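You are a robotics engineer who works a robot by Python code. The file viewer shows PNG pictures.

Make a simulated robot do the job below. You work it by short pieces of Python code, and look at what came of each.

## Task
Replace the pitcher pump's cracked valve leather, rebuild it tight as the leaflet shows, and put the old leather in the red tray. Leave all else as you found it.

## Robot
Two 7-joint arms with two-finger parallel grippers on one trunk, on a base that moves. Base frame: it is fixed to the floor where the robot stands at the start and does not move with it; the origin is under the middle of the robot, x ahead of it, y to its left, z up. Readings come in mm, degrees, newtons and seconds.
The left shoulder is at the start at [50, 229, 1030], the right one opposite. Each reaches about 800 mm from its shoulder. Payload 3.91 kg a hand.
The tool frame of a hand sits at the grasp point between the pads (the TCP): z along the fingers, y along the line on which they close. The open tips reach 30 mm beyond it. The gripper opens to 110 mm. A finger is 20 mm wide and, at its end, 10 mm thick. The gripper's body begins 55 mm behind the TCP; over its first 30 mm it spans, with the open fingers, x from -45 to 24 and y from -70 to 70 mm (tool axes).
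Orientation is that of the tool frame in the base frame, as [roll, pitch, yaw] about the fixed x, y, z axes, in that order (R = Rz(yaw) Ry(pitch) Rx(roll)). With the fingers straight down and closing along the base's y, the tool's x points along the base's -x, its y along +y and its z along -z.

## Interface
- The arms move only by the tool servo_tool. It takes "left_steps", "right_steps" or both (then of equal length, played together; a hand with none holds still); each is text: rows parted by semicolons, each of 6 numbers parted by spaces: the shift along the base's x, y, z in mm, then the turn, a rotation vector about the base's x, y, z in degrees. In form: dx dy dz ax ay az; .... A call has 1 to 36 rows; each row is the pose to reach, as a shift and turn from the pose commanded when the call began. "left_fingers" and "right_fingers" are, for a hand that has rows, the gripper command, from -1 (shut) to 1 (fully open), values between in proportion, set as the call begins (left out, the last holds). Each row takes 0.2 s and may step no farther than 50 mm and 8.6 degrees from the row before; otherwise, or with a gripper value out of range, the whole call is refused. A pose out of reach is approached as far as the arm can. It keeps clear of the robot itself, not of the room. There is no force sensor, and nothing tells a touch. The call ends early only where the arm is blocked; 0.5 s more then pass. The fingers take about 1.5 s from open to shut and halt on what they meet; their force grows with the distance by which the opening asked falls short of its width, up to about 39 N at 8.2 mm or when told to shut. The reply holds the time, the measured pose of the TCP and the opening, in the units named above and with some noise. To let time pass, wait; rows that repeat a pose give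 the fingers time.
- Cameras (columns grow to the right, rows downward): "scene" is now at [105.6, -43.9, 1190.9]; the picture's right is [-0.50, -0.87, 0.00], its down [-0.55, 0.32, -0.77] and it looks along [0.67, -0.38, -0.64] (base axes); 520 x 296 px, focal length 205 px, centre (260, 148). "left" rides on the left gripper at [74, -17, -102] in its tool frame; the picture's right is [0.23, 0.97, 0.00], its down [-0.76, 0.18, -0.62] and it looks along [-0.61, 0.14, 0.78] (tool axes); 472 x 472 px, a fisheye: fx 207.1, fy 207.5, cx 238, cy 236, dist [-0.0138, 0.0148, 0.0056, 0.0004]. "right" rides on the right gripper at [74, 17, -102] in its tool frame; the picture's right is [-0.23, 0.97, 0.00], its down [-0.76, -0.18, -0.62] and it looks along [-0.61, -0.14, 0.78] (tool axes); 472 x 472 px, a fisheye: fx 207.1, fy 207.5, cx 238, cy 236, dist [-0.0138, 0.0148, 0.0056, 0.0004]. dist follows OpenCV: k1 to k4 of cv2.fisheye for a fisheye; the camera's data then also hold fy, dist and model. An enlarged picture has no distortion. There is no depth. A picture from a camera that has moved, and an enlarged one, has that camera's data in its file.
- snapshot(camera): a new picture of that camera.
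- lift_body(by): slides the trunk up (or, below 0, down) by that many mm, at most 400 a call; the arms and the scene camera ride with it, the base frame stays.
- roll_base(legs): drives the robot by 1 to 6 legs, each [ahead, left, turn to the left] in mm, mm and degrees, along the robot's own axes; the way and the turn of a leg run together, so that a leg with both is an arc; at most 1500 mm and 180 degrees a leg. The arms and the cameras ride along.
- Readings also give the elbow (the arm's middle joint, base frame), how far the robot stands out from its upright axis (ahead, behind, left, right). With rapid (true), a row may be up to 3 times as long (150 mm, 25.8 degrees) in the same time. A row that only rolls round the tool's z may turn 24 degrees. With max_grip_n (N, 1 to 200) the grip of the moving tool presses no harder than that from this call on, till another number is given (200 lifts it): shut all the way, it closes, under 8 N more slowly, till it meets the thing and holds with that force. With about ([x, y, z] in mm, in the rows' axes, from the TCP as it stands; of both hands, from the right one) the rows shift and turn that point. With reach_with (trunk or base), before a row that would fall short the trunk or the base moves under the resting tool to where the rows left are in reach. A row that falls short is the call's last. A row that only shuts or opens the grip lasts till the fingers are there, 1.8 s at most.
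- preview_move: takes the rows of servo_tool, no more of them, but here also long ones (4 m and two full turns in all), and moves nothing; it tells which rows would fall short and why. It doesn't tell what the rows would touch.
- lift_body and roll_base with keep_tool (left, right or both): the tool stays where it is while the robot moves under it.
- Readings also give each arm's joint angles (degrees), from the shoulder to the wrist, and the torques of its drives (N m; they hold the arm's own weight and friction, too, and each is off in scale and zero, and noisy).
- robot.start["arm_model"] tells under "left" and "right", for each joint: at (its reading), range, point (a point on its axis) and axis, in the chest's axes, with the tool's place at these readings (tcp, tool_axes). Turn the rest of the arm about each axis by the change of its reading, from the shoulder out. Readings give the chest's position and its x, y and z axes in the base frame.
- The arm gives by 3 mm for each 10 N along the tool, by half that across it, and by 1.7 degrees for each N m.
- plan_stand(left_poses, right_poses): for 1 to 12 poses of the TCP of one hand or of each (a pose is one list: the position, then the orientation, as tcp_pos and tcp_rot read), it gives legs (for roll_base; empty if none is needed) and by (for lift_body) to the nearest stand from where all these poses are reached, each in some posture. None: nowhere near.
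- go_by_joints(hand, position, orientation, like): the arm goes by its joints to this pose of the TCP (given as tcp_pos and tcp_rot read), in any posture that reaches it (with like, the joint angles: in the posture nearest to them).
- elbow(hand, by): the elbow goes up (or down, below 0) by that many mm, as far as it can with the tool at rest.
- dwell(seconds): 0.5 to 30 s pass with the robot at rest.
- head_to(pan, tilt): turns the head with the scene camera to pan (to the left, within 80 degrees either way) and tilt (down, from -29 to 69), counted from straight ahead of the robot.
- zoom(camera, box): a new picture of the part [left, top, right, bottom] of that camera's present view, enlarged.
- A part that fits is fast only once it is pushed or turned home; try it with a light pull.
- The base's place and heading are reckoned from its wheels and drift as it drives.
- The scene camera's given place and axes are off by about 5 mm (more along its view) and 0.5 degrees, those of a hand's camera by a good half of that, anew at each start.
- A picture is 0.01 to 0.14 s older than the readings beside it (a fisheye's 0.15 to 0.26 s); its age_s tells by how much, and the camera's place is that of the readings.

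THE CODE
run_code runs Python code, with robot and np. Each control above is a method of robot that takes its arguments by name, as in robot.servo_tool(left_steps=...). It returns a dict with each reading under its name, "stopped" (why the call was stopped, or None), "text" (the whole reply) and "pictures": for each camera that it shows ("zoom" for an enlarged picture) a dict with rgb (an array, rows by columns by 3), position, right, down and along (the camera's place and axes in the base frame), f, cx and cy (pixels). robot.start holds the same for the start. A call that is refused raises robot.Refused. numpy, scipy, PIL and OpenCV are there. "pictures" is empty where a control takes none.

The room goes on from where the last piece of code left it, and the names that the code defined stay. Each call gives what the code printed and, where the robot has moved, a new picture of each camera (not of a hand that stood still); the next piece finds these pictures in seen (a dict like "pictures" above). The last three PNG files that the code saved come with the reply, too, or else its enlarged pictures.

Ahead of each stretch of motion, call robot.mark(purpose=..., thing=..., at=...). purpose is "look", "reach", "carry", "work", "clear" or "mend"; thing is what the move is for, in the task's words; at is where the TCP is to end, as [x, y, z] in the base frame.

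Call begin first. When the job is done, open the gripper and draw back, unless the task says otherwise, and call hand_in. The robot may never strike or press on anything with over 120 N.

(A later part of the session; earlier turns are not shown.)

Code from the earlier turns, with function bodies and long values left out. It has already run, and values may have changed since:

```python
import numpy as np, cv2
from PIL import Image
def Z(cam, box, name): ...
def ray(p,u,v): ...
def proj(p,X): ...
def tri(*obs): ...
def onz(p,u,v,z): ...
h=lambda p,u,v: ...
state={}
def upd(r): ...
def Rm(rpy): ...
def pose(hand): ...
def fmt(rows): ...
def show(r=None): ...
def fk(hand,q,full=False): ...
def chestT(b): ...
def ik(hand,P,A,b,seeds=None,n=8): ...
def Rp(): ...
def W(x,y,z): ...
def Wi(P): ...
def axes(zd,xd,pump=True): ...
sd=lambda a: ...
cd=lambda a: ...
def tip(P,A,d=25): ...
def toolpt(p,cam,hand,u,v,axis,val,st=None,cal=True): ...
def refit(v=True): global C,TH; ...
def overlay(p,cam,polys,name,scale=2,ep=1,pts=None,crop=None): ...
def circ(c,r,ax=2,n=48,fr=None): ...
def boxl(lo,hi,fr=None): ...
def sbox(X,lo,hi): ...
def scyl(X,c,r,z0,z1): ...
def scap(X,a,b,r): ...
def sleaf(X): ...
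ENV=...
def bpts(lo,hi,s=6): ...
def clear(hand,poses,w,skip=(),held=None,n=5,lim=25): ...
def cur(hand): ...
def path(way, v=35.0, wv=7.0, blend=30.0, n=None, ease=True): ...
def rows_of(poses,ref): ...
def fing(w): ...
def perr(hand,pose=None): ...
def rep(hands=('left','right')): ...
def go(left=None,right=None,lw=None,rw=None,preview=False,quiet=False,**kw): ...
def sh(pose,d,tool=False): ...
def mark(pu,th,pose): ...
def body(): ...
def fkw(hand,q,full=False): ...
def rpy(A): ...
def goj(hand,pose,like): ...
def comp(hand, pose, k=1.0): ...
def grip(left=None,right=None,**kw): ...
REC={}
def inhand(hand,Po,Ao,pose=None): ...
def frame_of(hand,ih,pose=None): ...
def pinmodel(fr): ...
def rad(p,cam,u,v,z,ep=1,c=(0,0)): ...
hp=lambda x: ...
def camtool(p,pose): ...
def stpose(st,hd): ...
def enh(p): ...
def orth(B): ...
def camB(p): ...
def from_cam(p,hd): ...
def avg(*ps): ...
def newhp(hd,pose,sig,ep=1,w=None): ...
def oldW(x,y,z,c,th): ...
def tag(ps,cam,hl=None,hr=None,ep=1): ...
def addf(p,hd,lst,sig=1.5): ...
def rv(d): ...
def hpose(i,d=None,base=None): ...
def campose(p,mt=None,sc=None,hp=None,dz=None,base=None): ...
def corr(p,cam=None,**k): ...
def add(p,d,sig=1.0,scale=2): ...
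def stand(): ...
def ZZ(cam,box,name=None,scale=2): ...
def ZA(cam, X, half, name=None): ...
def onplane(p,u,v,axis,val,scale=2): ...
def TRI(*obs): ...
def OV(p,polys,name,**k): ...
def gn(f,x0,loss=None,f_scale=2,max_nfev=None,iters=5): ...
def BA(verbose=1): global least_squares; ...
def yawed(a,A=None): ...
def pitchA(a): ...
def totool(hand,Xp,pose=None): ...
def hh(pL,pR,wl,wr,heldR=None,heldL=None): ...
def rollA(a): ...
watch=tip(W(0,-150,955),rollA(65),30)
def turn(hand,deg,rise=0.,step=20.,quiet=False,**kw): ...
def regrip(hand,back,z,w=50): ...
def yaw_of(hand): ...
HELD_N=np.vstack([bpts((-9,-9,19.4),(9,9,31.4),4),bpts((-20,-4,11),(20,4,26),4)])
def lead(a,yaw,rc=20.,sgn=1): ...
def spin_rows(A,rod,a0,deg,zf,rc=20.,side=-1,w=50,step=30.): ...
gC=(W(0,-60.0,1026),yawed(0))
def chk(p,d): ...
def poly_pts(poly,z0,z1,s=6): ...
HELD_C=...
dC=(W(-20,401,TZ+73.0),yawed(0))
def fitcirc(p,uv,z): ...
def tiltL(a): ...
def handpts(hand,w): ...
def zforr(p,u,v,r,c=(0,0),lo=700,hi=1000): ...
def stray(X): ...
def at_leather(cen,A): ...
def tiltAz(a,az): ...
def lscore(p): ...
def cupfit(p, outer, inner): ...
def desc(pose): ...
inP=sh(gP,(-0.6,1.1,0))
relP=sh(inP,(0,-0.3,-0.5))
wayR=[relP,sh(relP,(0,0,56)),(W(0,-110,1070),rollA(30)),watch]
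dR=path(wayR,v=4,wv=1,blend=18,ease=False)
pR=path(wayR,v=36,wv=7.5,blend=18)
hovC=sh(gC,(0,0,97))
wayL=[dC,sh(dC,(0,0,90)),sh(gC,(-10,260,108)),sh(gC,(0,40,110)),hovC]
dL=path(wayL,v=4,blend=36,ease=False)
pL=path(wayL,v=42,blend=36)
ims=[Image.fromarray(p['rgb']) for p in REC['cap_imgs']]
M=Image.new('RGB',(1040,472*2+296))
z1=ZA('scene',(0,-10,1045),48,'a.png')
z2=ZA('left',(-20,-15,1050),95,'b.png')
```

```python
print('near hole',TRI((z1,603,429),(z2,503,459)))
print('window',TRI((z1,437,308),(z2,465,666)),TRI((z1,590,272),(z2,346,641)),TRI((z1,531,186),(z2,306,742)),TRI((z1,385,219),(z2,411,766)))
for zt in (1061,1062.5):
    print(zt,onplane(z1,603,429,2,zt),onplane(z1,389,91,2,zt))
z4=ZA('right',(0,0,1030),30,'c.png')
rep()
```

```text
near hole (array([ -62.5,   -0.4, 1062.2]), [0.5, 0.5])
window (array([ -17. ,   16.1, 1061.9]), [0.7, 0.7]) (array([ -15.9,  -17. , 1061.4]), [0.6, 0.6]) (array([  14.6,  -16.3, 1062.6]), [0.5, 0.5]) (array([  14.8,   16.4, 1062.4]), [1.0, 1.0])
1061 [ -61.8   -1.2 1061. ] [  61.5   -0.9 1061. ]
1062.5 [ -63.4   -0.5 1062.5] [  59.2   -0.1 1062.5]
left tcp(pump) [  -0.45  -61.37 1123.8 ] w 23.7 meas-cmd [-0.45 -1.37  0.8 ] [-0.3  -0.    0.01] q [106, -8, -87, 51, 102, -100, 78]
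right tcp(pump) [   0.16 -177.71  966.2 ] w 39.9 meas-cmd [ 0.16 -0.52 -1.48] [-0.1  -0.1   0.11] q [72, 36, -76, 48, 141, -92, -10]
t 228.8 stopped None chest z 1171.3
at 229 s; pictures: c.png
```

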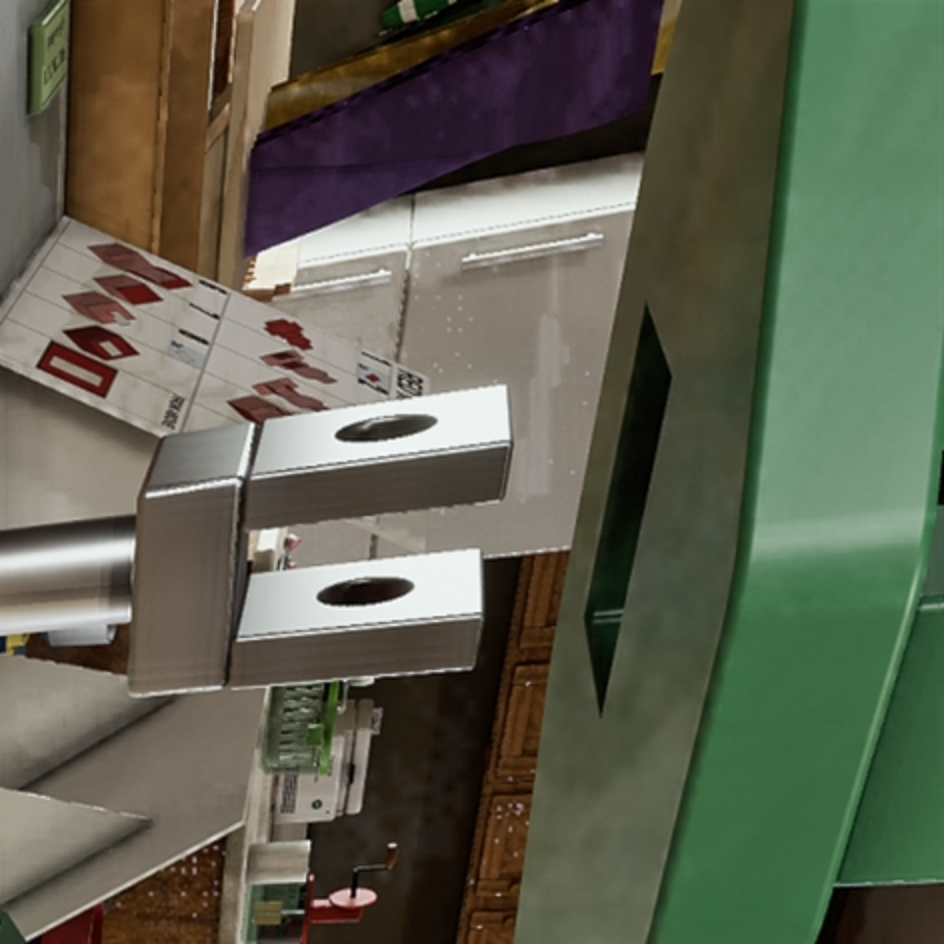

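```python
c33=sh(gC,(0.4,0.6,32))
go(left=path([hovC,sh(c33,(0,0,55)),c33],v=16,blend=4))
upd(robot.dwell(seconds=0.5))
z1=ZA('scene',(0,-5,995),40,'a.png'); z2=ZA('left',(-45,0,995),45,'b.png'); z3=ZA('right',(0,0,990),62,'c.png')
```

```text
left tcp(pump) [  -0.26  -58.92 1057.9 ] w 23.7 meas-cmd [-0.66  0.48 -0.1 ] [0.1  0.1  0.11] q [100, -6, -90, 57, 98, -94, 81]
t 231.2 stopped None chest z 1171.7
at 232 s; pictures: scene, left, a.png, b.png, c.png
```

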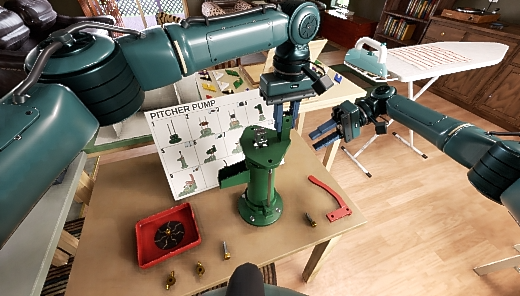

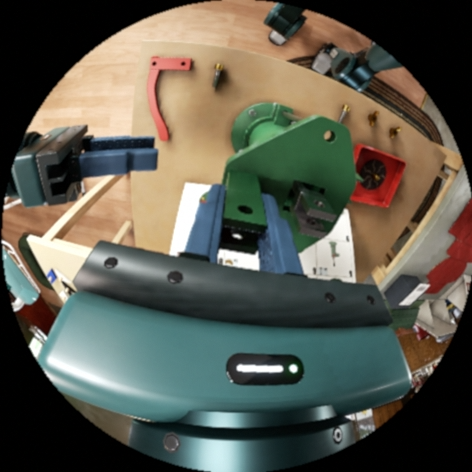

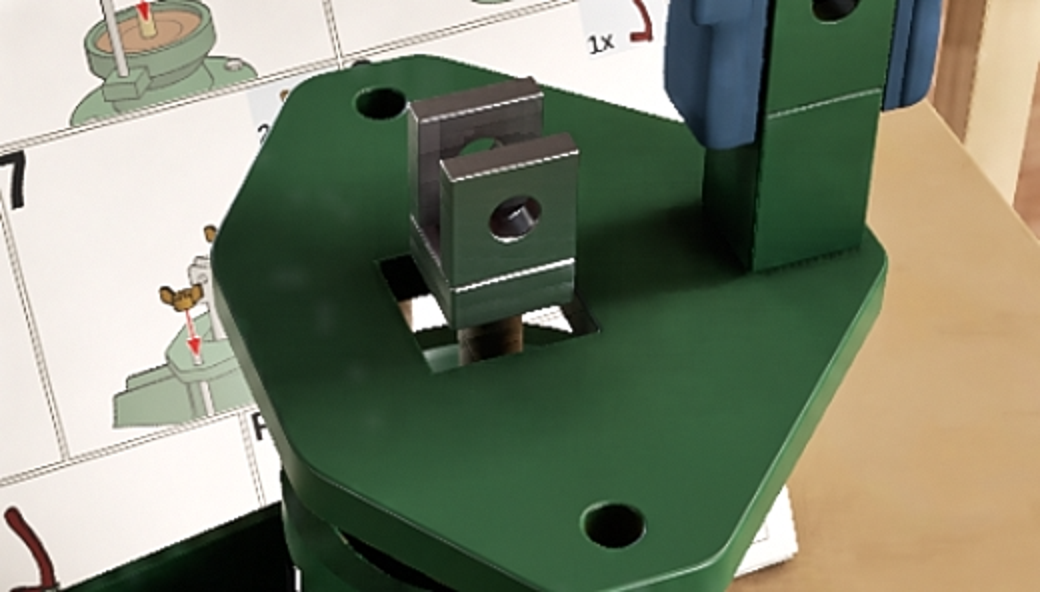

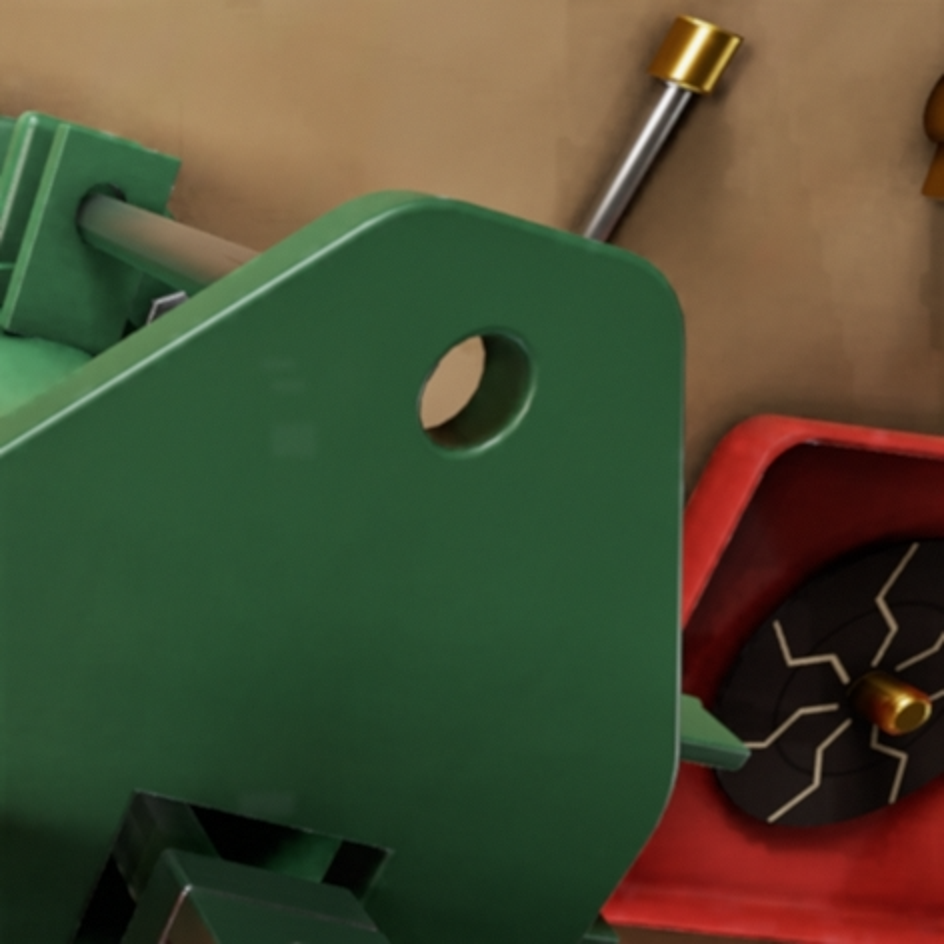

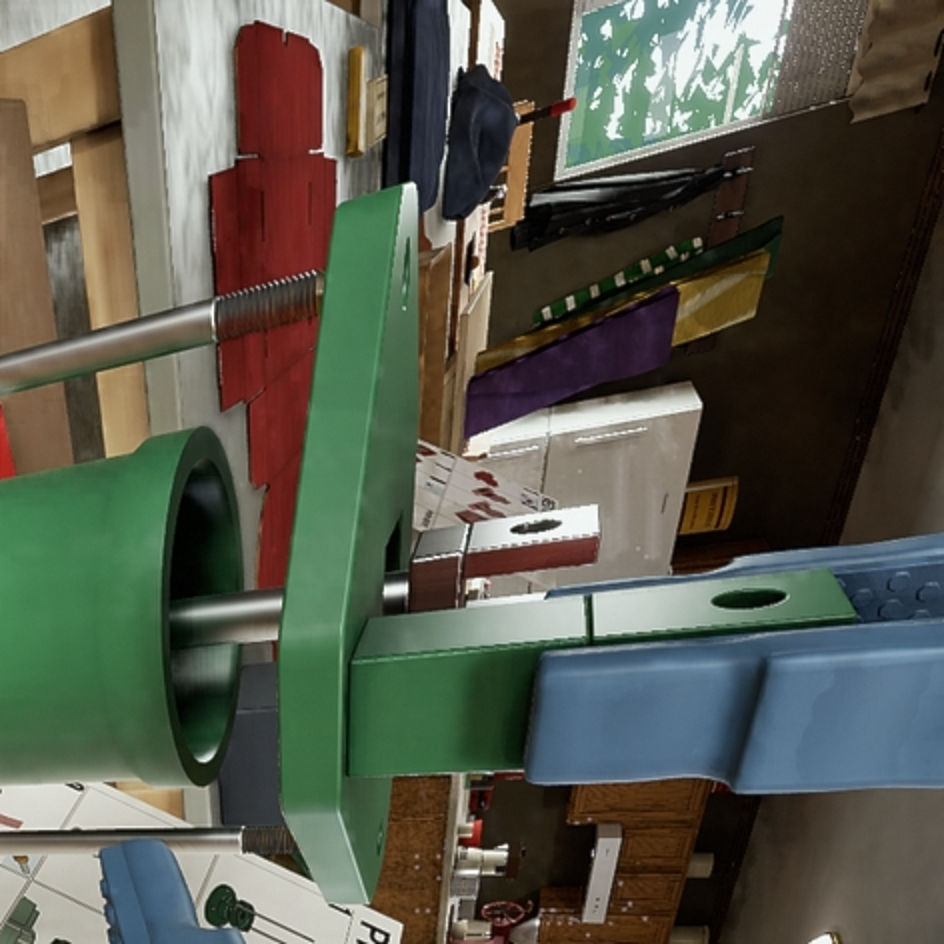

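```python
print('near S+L',TRI((z1,614,524),(z2,477,392)),'S+R',TRI((z1,614,524),(z3,406,273)))
print('far S+R',TRI((z1,381,102),(z3,381,845)))
for zt in (997,998): print(zt,onplane(z1,614,524,2,zt),onplane(z1,381,102,2,zt))
r5=REC['cap_imgs'][5]
print('ref',onplane(r5,799-520,1194-944,2,998.6,scale=1),onplane(r5,689-520,998-944,2,998.6,scale=1))
print('rod near by right',onplane(z3,300,299,1,0.0),onplane(z3,216,321,1,0.0),'hole',onplane(z3,406,273,1,0.0))
print('rod far by right',onplane(z3,243,841,1,0.6),'hole',onplane(z3,381,845,1,0.6))
print('rod near by left',onplane(z2,240,268,1,0.0),onplane(z2,100,218,1,0.0),'hole',onplane(z2,477,392,2,997.5))
```

```text
near S+L (array([-61.6,   1. , 996.8]), [0.4, 0.4]) S+R (array([-62. ,   1.7, 998.5]), [0.5, 0.5])
far S+R (array([ 63.7,   1.1, 997.9]), [1.5, 1.5])
997 [-61.4   1.3 997. ] [ 62.6   1.6 997. ]
998 [-62.2   1.7 998. ] [ 61.3   2.  998. ]
ref [-64.2   0.3 998.6] [ 58.9   1.  998.6]
rod near by right [-61.9   0.  978.7] [-61.9   0.  961.1] hole [-61.7   0.  999. ]
rod far by right [ 62.8   0.6 961.1] hole [ 64.5   0.6 999.1]
rod near by left [-63.9   0.  910.5] [-62.7   0.  811.2] hole [-62.    0.3 997.5]
at 232 s; pictures: none, as the robot has not moved
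```

```python
tq0=np.array(state['left_joint torques'])
cin=sh(gC,(0.1,-0.4,0))
go(left=[sh(cin,(0,0,31)),sh(cin,(0,0,28)),sh(cin,(0,0,23)),sh(cin,(0,0,16)),sh(cin,(0,0,9)),sh(cin,(0,0,3)),sh(cin,(0,0,0)),sh(cin,(0,0,-1.5))])
print(np.round(np.array(state['left_joint torques'])-tq0,2))
z1=ZA('scene',(0,-5,985),40,'a.png'); z3=ZA('right',(0,0,970),62,'c.png')
```

```text
left tcp(pump) [  -0.95  -60.62 1032.1 ] w 23.7 meas-cmd [-1.05 -0.22  7.6 ] [ 0.9  -1.    0.12] q [97, -6, -92, 58, 96, -92, 82]
t 233.6 stopped None chest z 1175.1
[-5.5  1.1 -3.  -0.1  0.2  0.2 -0.1]
at 234 s; pictures: scene, left, a.png, c.png
```

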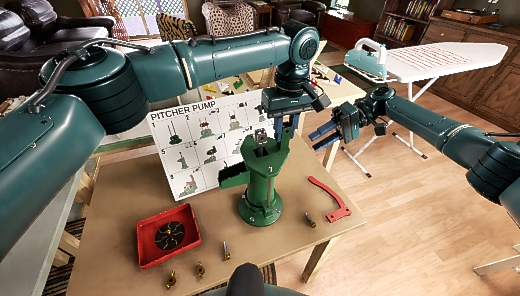

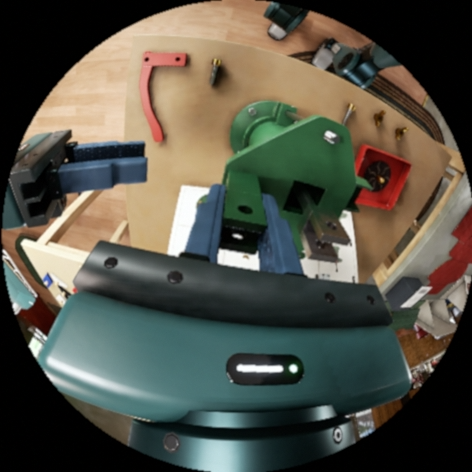

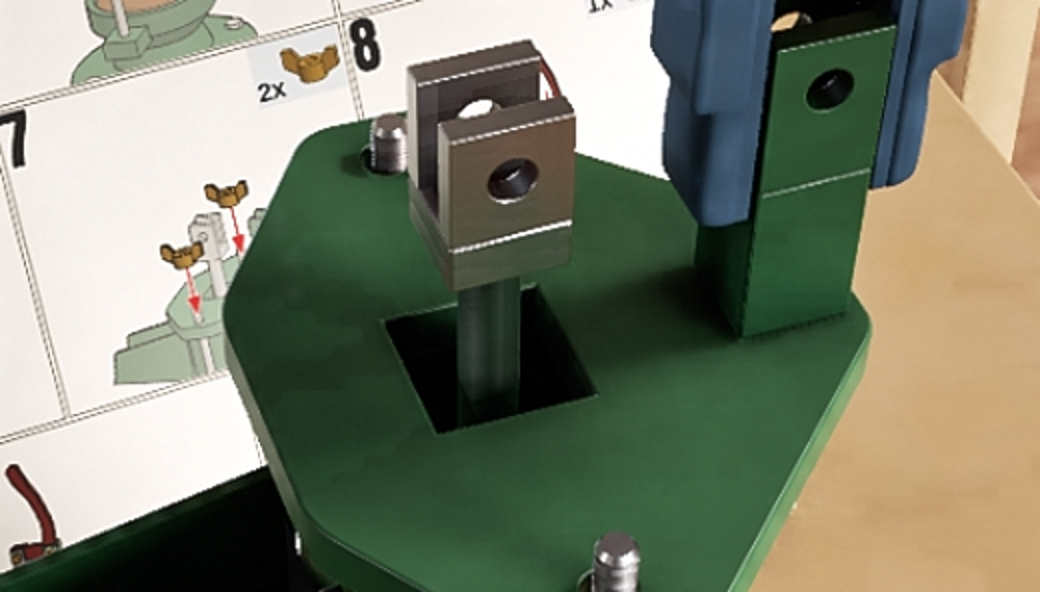

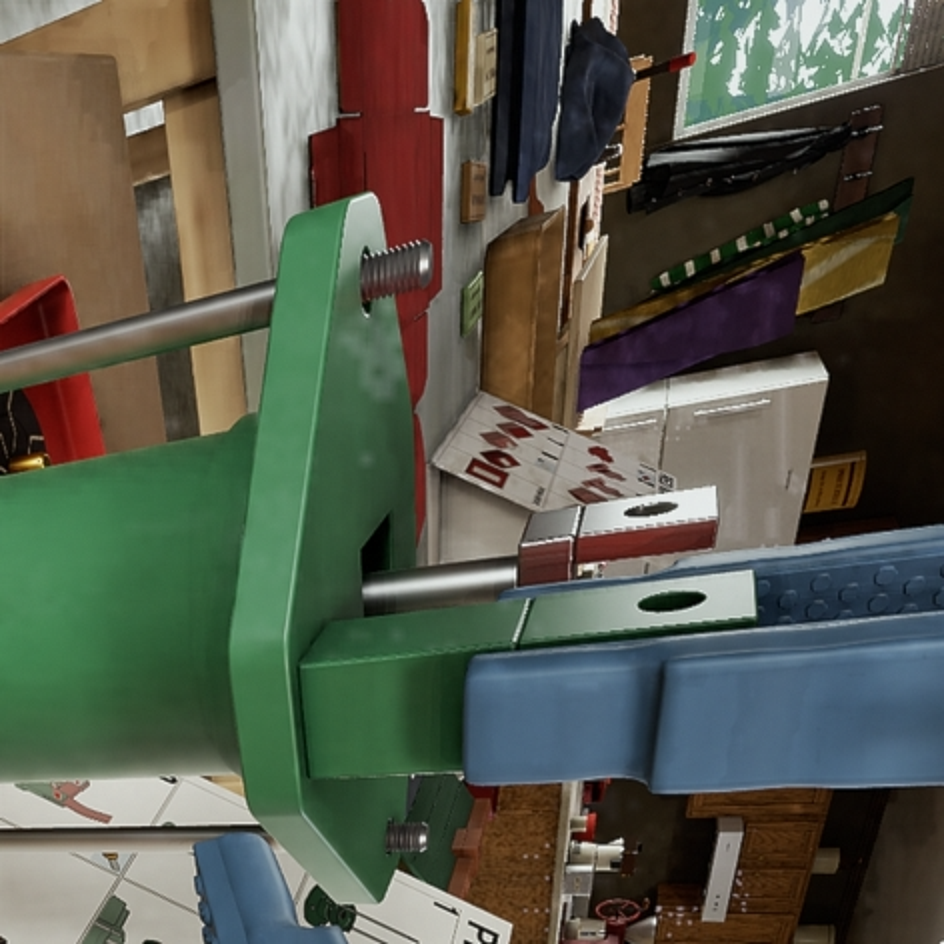

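```python
za=ZA('scene',(62,0,972),10,'a.png'); zb=ZA('scene',(-62,0,972),12,'b.png'); zc=ZA('left',(-62,0,972),18,'c.png')
print(state['left_joint torques'],tq0)
```

```text
[12.67, 0.94, 3.56, -1.56, 0.1, -0.13, -0.05] [18.2 -0.2  6.5 -1.5 -0.1 -0.3  0. ]
at 234 s; pictures: a.png, b.png, c.png
```

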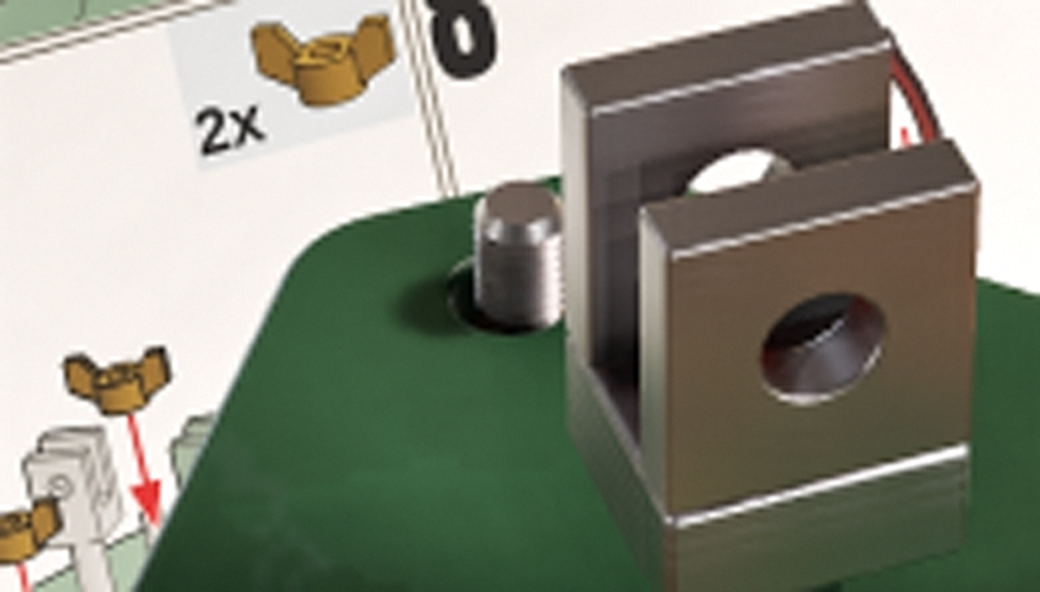

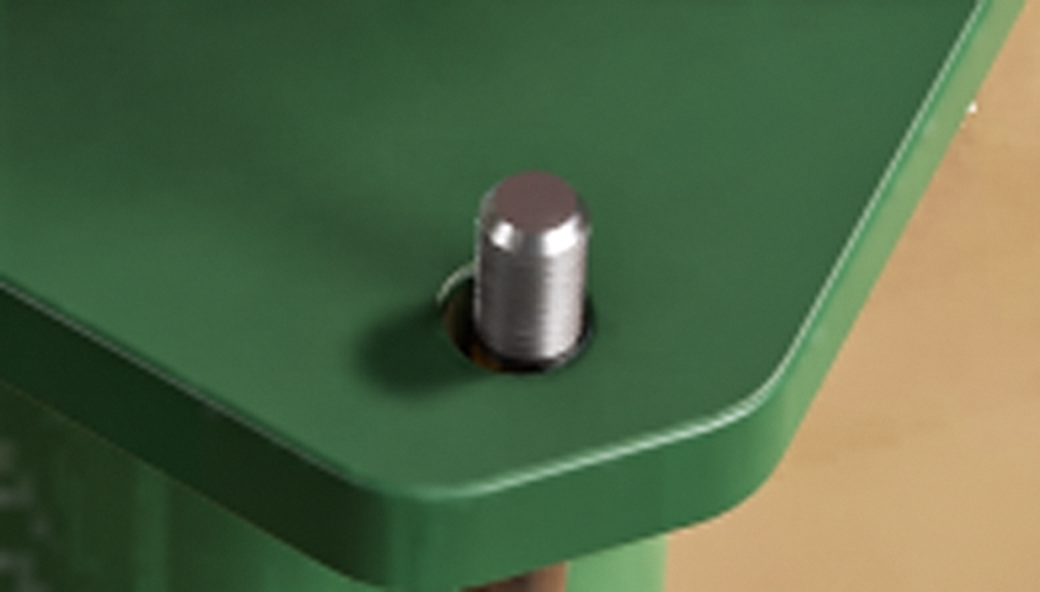

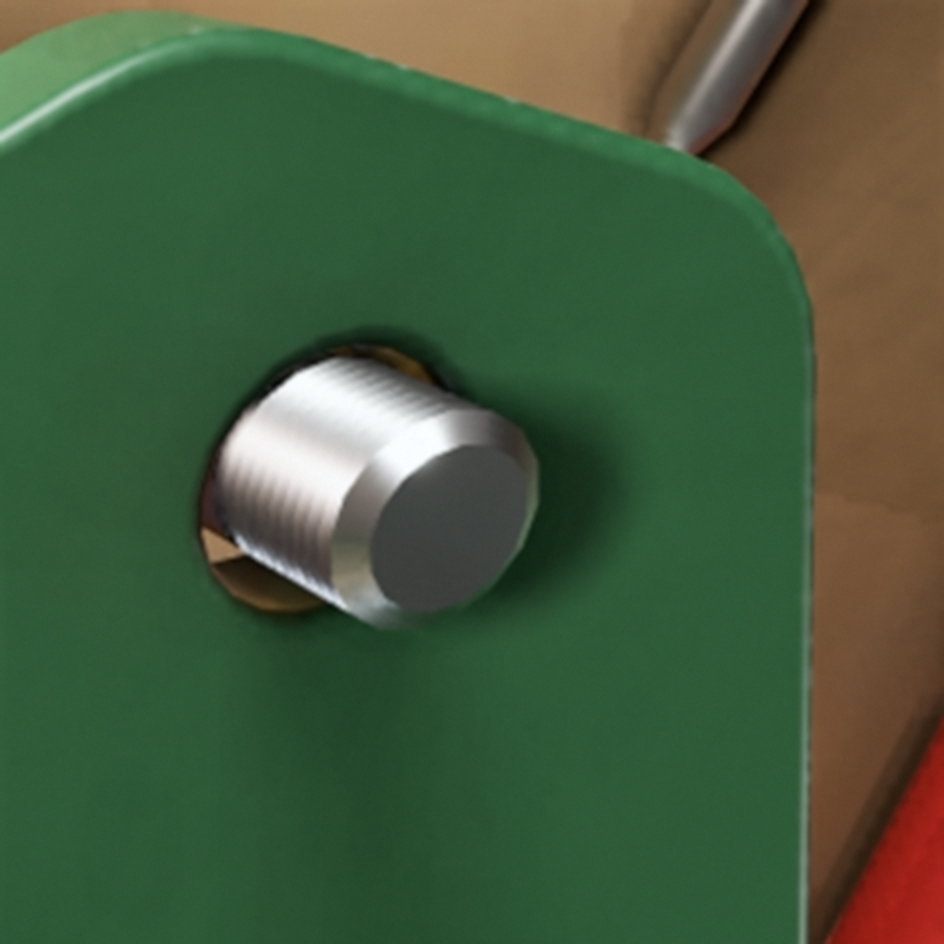

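```python
mark('mend','cap',gC)
cin2=sh(cin,(-0.3,-0.9,0))
go(left=[sh(cin,(0,0,4)),sh(cin,(-0.1,-0.4,8)),sh(cin2,(0,0,9))])
print(state['left_joint torques'],tq0)
upd(robot.dwell(seconds=0.5))
za=ZA('scene',(62,0,972),10,'a.png'); zb=ZA('scene',(-62,0,972),12,'b.png'); zc=ZA('left',(-62,0,972),18,'c.png')
```

```text
left tcp(pump) [   0.49  -60.04 1034.5 ] w 23.7 meas-cmd [ 0.69  1.26 -0.5 ] [0.1  0.3  0.01] q [97, -6, -91, 58, 97, -92, 81]
t 234.5 stopped None chest z 1174.4
[18.32, -0.34, 6.44, -0.87, -0.11, -0.38, 0.08] [18.2 -0.2  6.5 -1.5 -0.1 -0.3  0. ]
at 235 s; pictures: scene, left, a.png, b.png, c.png
```

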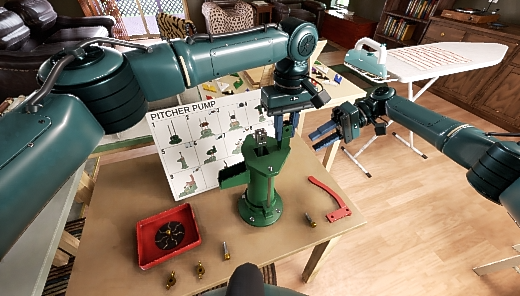

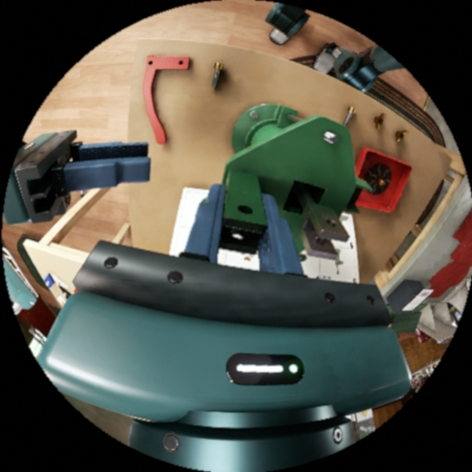

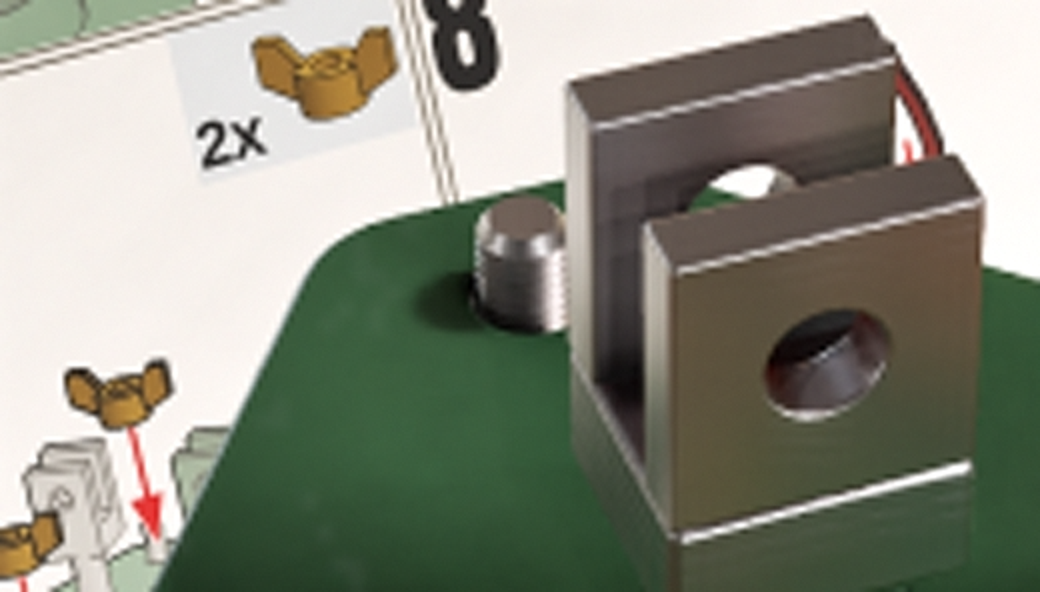

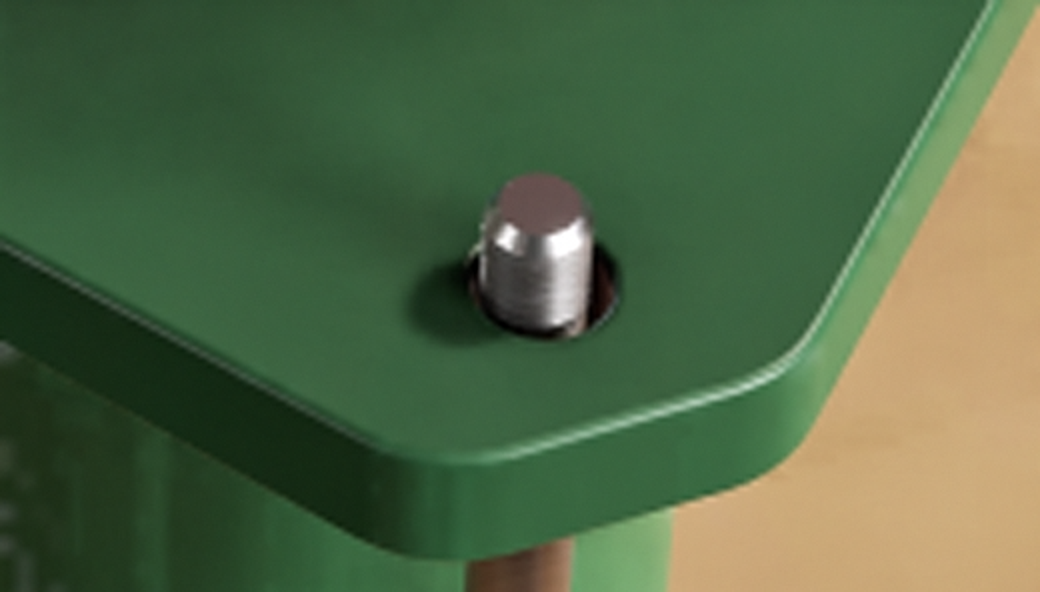

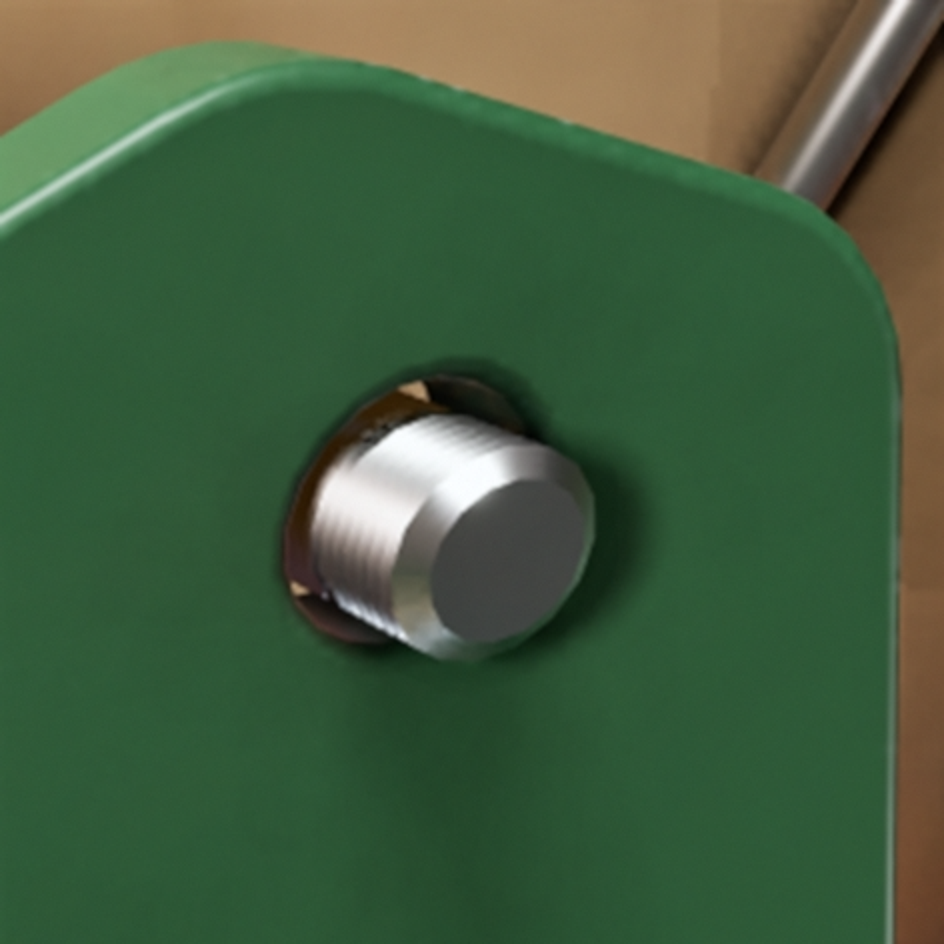

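```python
cin3=sh(cin2,(0.1,0.25,0))
mark('carry','cap',gC)
go(left=[sh(cin3,(0,0,z)) for z in (8,6.5,5,3.5,2,0.5,-1)])
print(state['left_joint torques'],tq0)
za=ZA('scene',(62,0,972),10,'a.png'); zb=ZA('scene',(-62,0,972),12,'b.png'); z3=ZA('right',(0,0,970),62,'c.png')
```

```text
left tcp(pump) [  -0.68  -60.39 1026.1 ] w 23.7 meas-cmd [-0.58  0.66  1.1 ] [0.1  0.2  0.01] q [96, -6, -92, 58, 96, -92, 82]
t 236.5 stopped None chest z 1174.5
[16.29, 0.06, 5.62, -0.94, 0.0, -0.44, 0.08] [18.2 -0.2  6.5 -1.5 -0.1 -0.3  0. ]
at 237 s; pictures: scene, left, a.png, b.png, c.png
```

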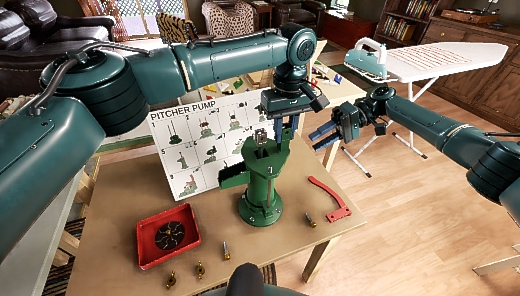

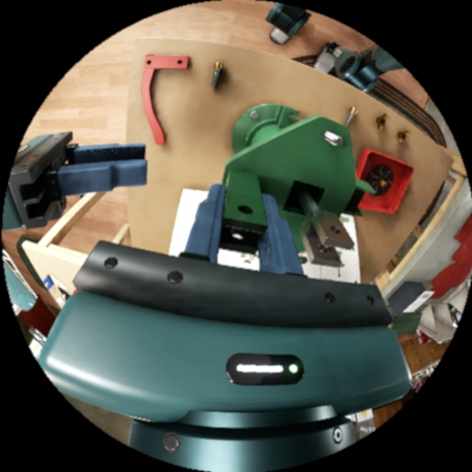

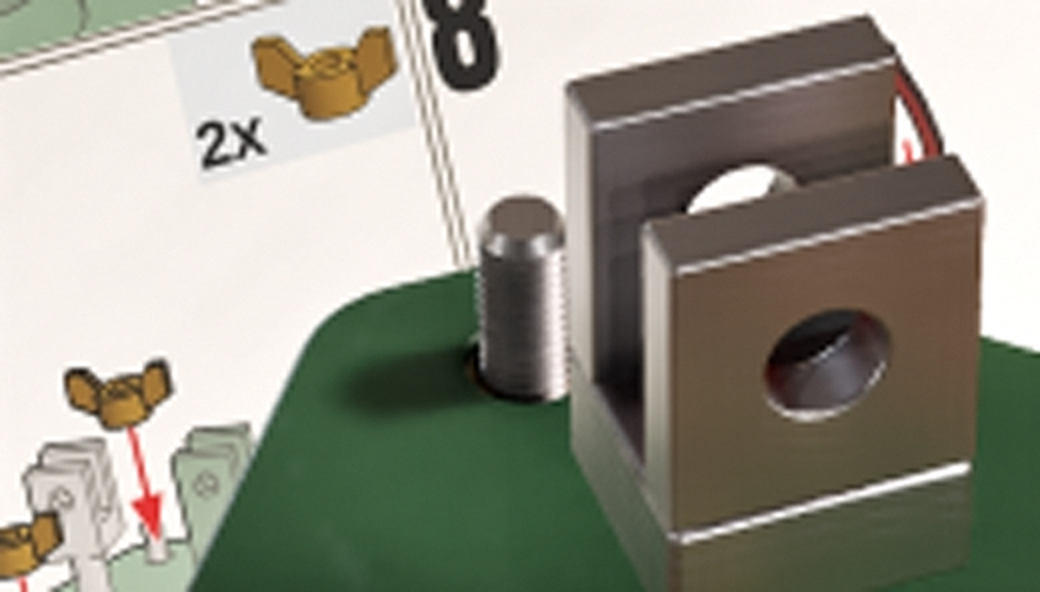

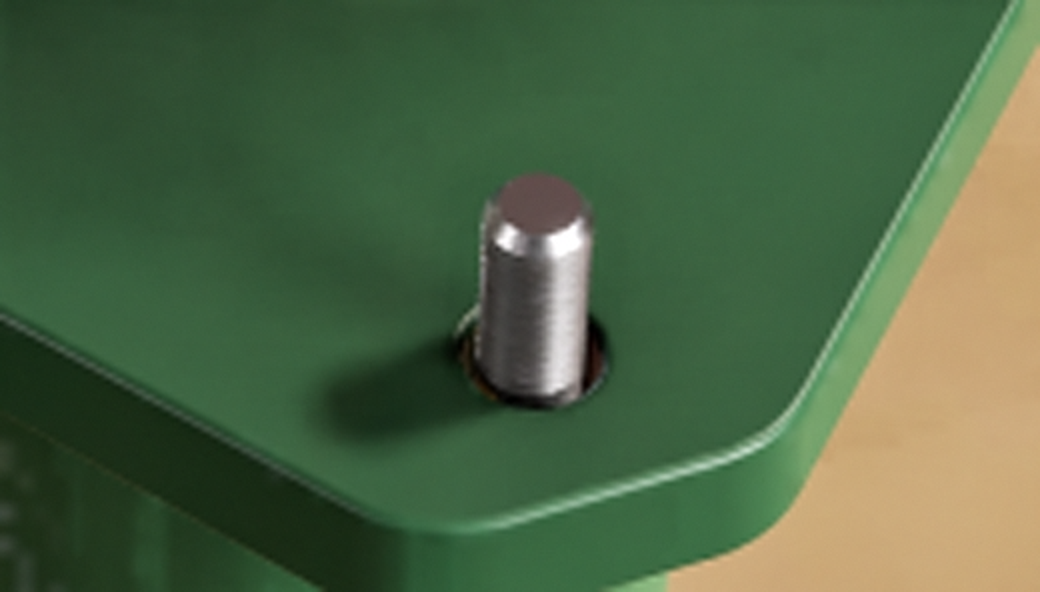

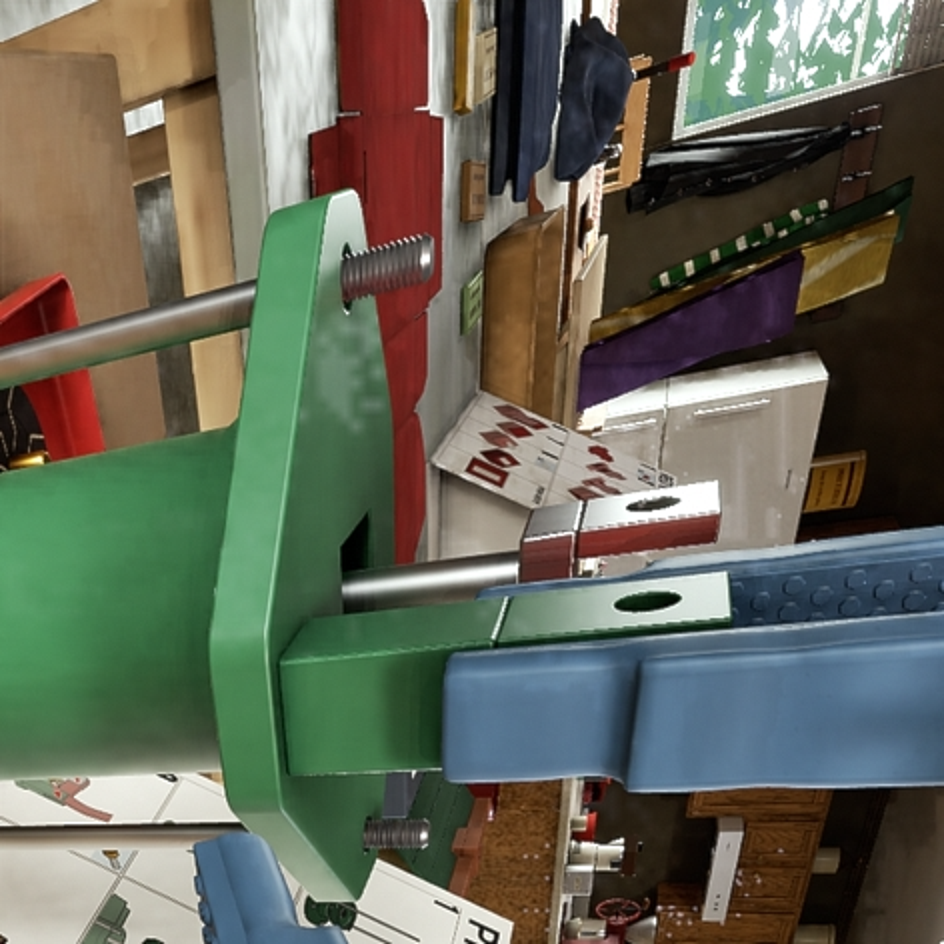

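```python
za=ZA('scene',(-129,250,730),24,'a.png'); zb=ZA('left',(-129,250,730),22,'b.png')
print(HELD_N.min(0),HELD_N.max(0))
```

```text
[-20.  -9.  11.] [20.   9.  31.4]
at 237 s; pictures: a.png, b.png
```

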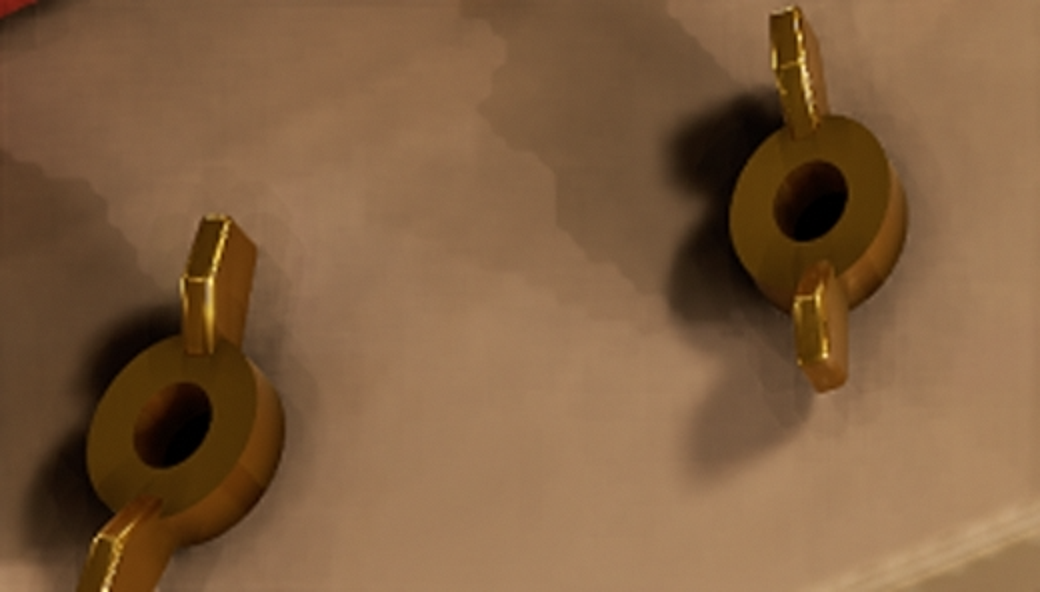

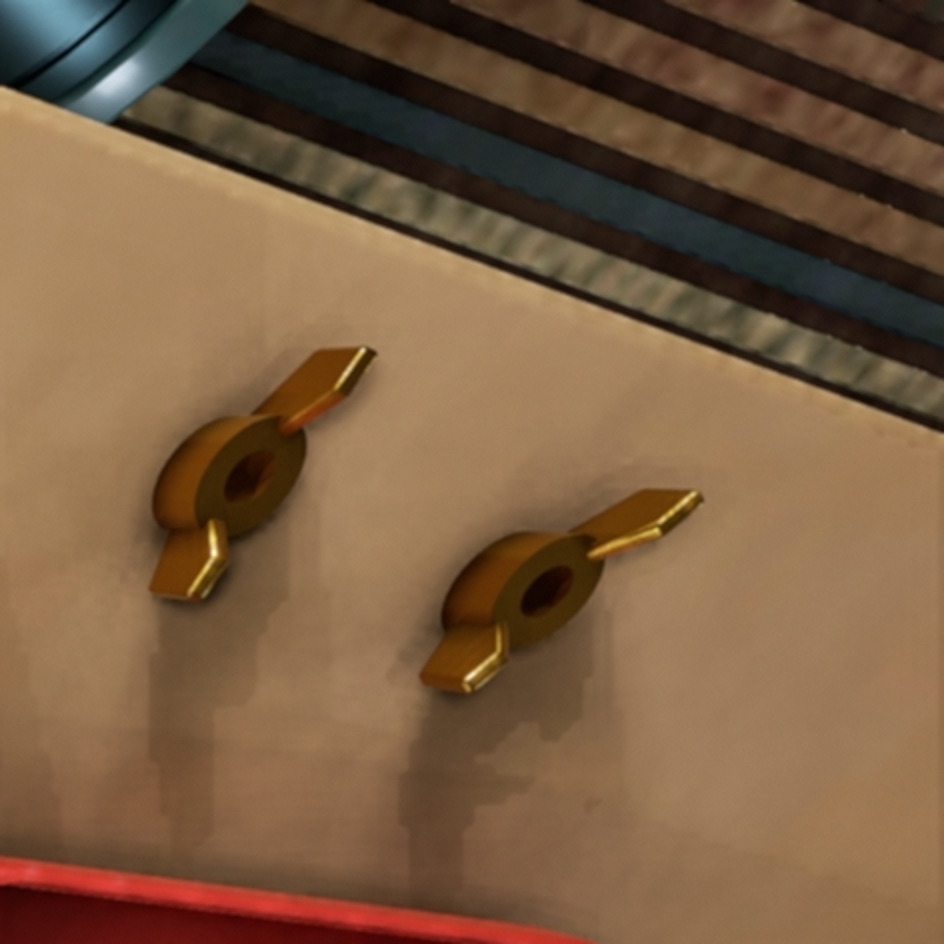

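```python
n1=onplane(za,811,200,2,730.6); n2=onplane(za,173,425,2,730.6); print(n1,n2,TRI((za,811,200),(zb,249,476)),TRI((za,173,425),(zb,547,591)))
a,b=onplane(za,786,10,2,739),onplane(za,814,360,2,739); print(a,b,np.degrees(np.arctan2(*(a-b)[[1,0]])),np.linalg.norm(a-b))
a,b=onplane(za,216,217,2,739),onplane(za,105,541,2,739); print(a,b,np.degrees(np.arctan2(*(a-b)[[1,0]])))
ENV['cap']=lambda X:sbox(X,(-76,-76,953.6),(76,46,966))
ENV['post']=lambda X:sbox(X,(-11.5,-72.5,966),(11.5,-48.5,1037.8))
gN1=(W(-130.3,215.3,749.7),yawed(-10))
relC=sh(cin3,(0,0,0.3))
wayL=[relC,sh(relC,(0,0,62)),(W(-75,70,1075),yawed(-3)),sh(gN1,(0,0,130)),sh(gN1,(0,0,40)),gN1]
print(clear('left',path(wayL,v=4,blend=25,ease=False),38,lim=30,n=8))
pL=path(wayL,v=42,blend=25); go(left=pL,preview=True)
```

```text
[-130.5  216.3  730.6] [-128.7  289.9  730.6] (array([-130.7,  216.1,  729.5]), [0.7, 0.7]) (array([-129. ,  289.7,  729.9]), [0.6, 0.6])
[-111.4  215.   739. ] [-150.5  217.2  739. ] -3.2700218735493722 39.17407098439586
[-111.1  281.9  739. ] [-141.1  295.5  739. ] -24.40755965111986
[('finger/nut1', -2.2, 146), ('finger/table', 1.1, 148), ('finger/post', 6.4, 5), ('finger/clevis', 13.7, 0), ('finger/nut2', 17.5, 148)]
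17 rows: every row is in reach
at 237 s; pictures: scene
```

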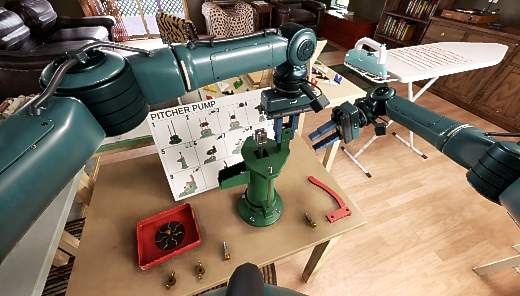

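```python
gN1=(W(-130.3,215.4,750.2),yawed(-3))
wayL=[relC,sh(relC,(0,0,62)),(W(-75,70,1075),yawed(-1)),sh(gN1,(0,0,130)),sh(gN1,(0,0,40)),gN1]
pL=path(wayL,v=40,blend=25)
mark('clear','cap',sh(relC,(0,0,62)))
go(left=[relC],lw=38,quiet=True)
mark('reach','wing nut',gN1)
go(left=pL)
upd(robot.dwell(seconds=0.5))
za=ZA('left',(-130,215,732),40,'a.png'); zb=ZA('scene',(0,-15,995),45,'b.png')
```

```text
left tcp(pump) [-130.52  215.29  750.3 ] w 37.5 meas-cmd [-0.22 -0.11  0.1 ] [0.11 0.19 0.21] q [69, 39, -116, 117, 55, -66, 105]
t 241.8 stopped None chest z 1172.0
at 242 s; pictures: scene, left, a.png, b.png
```

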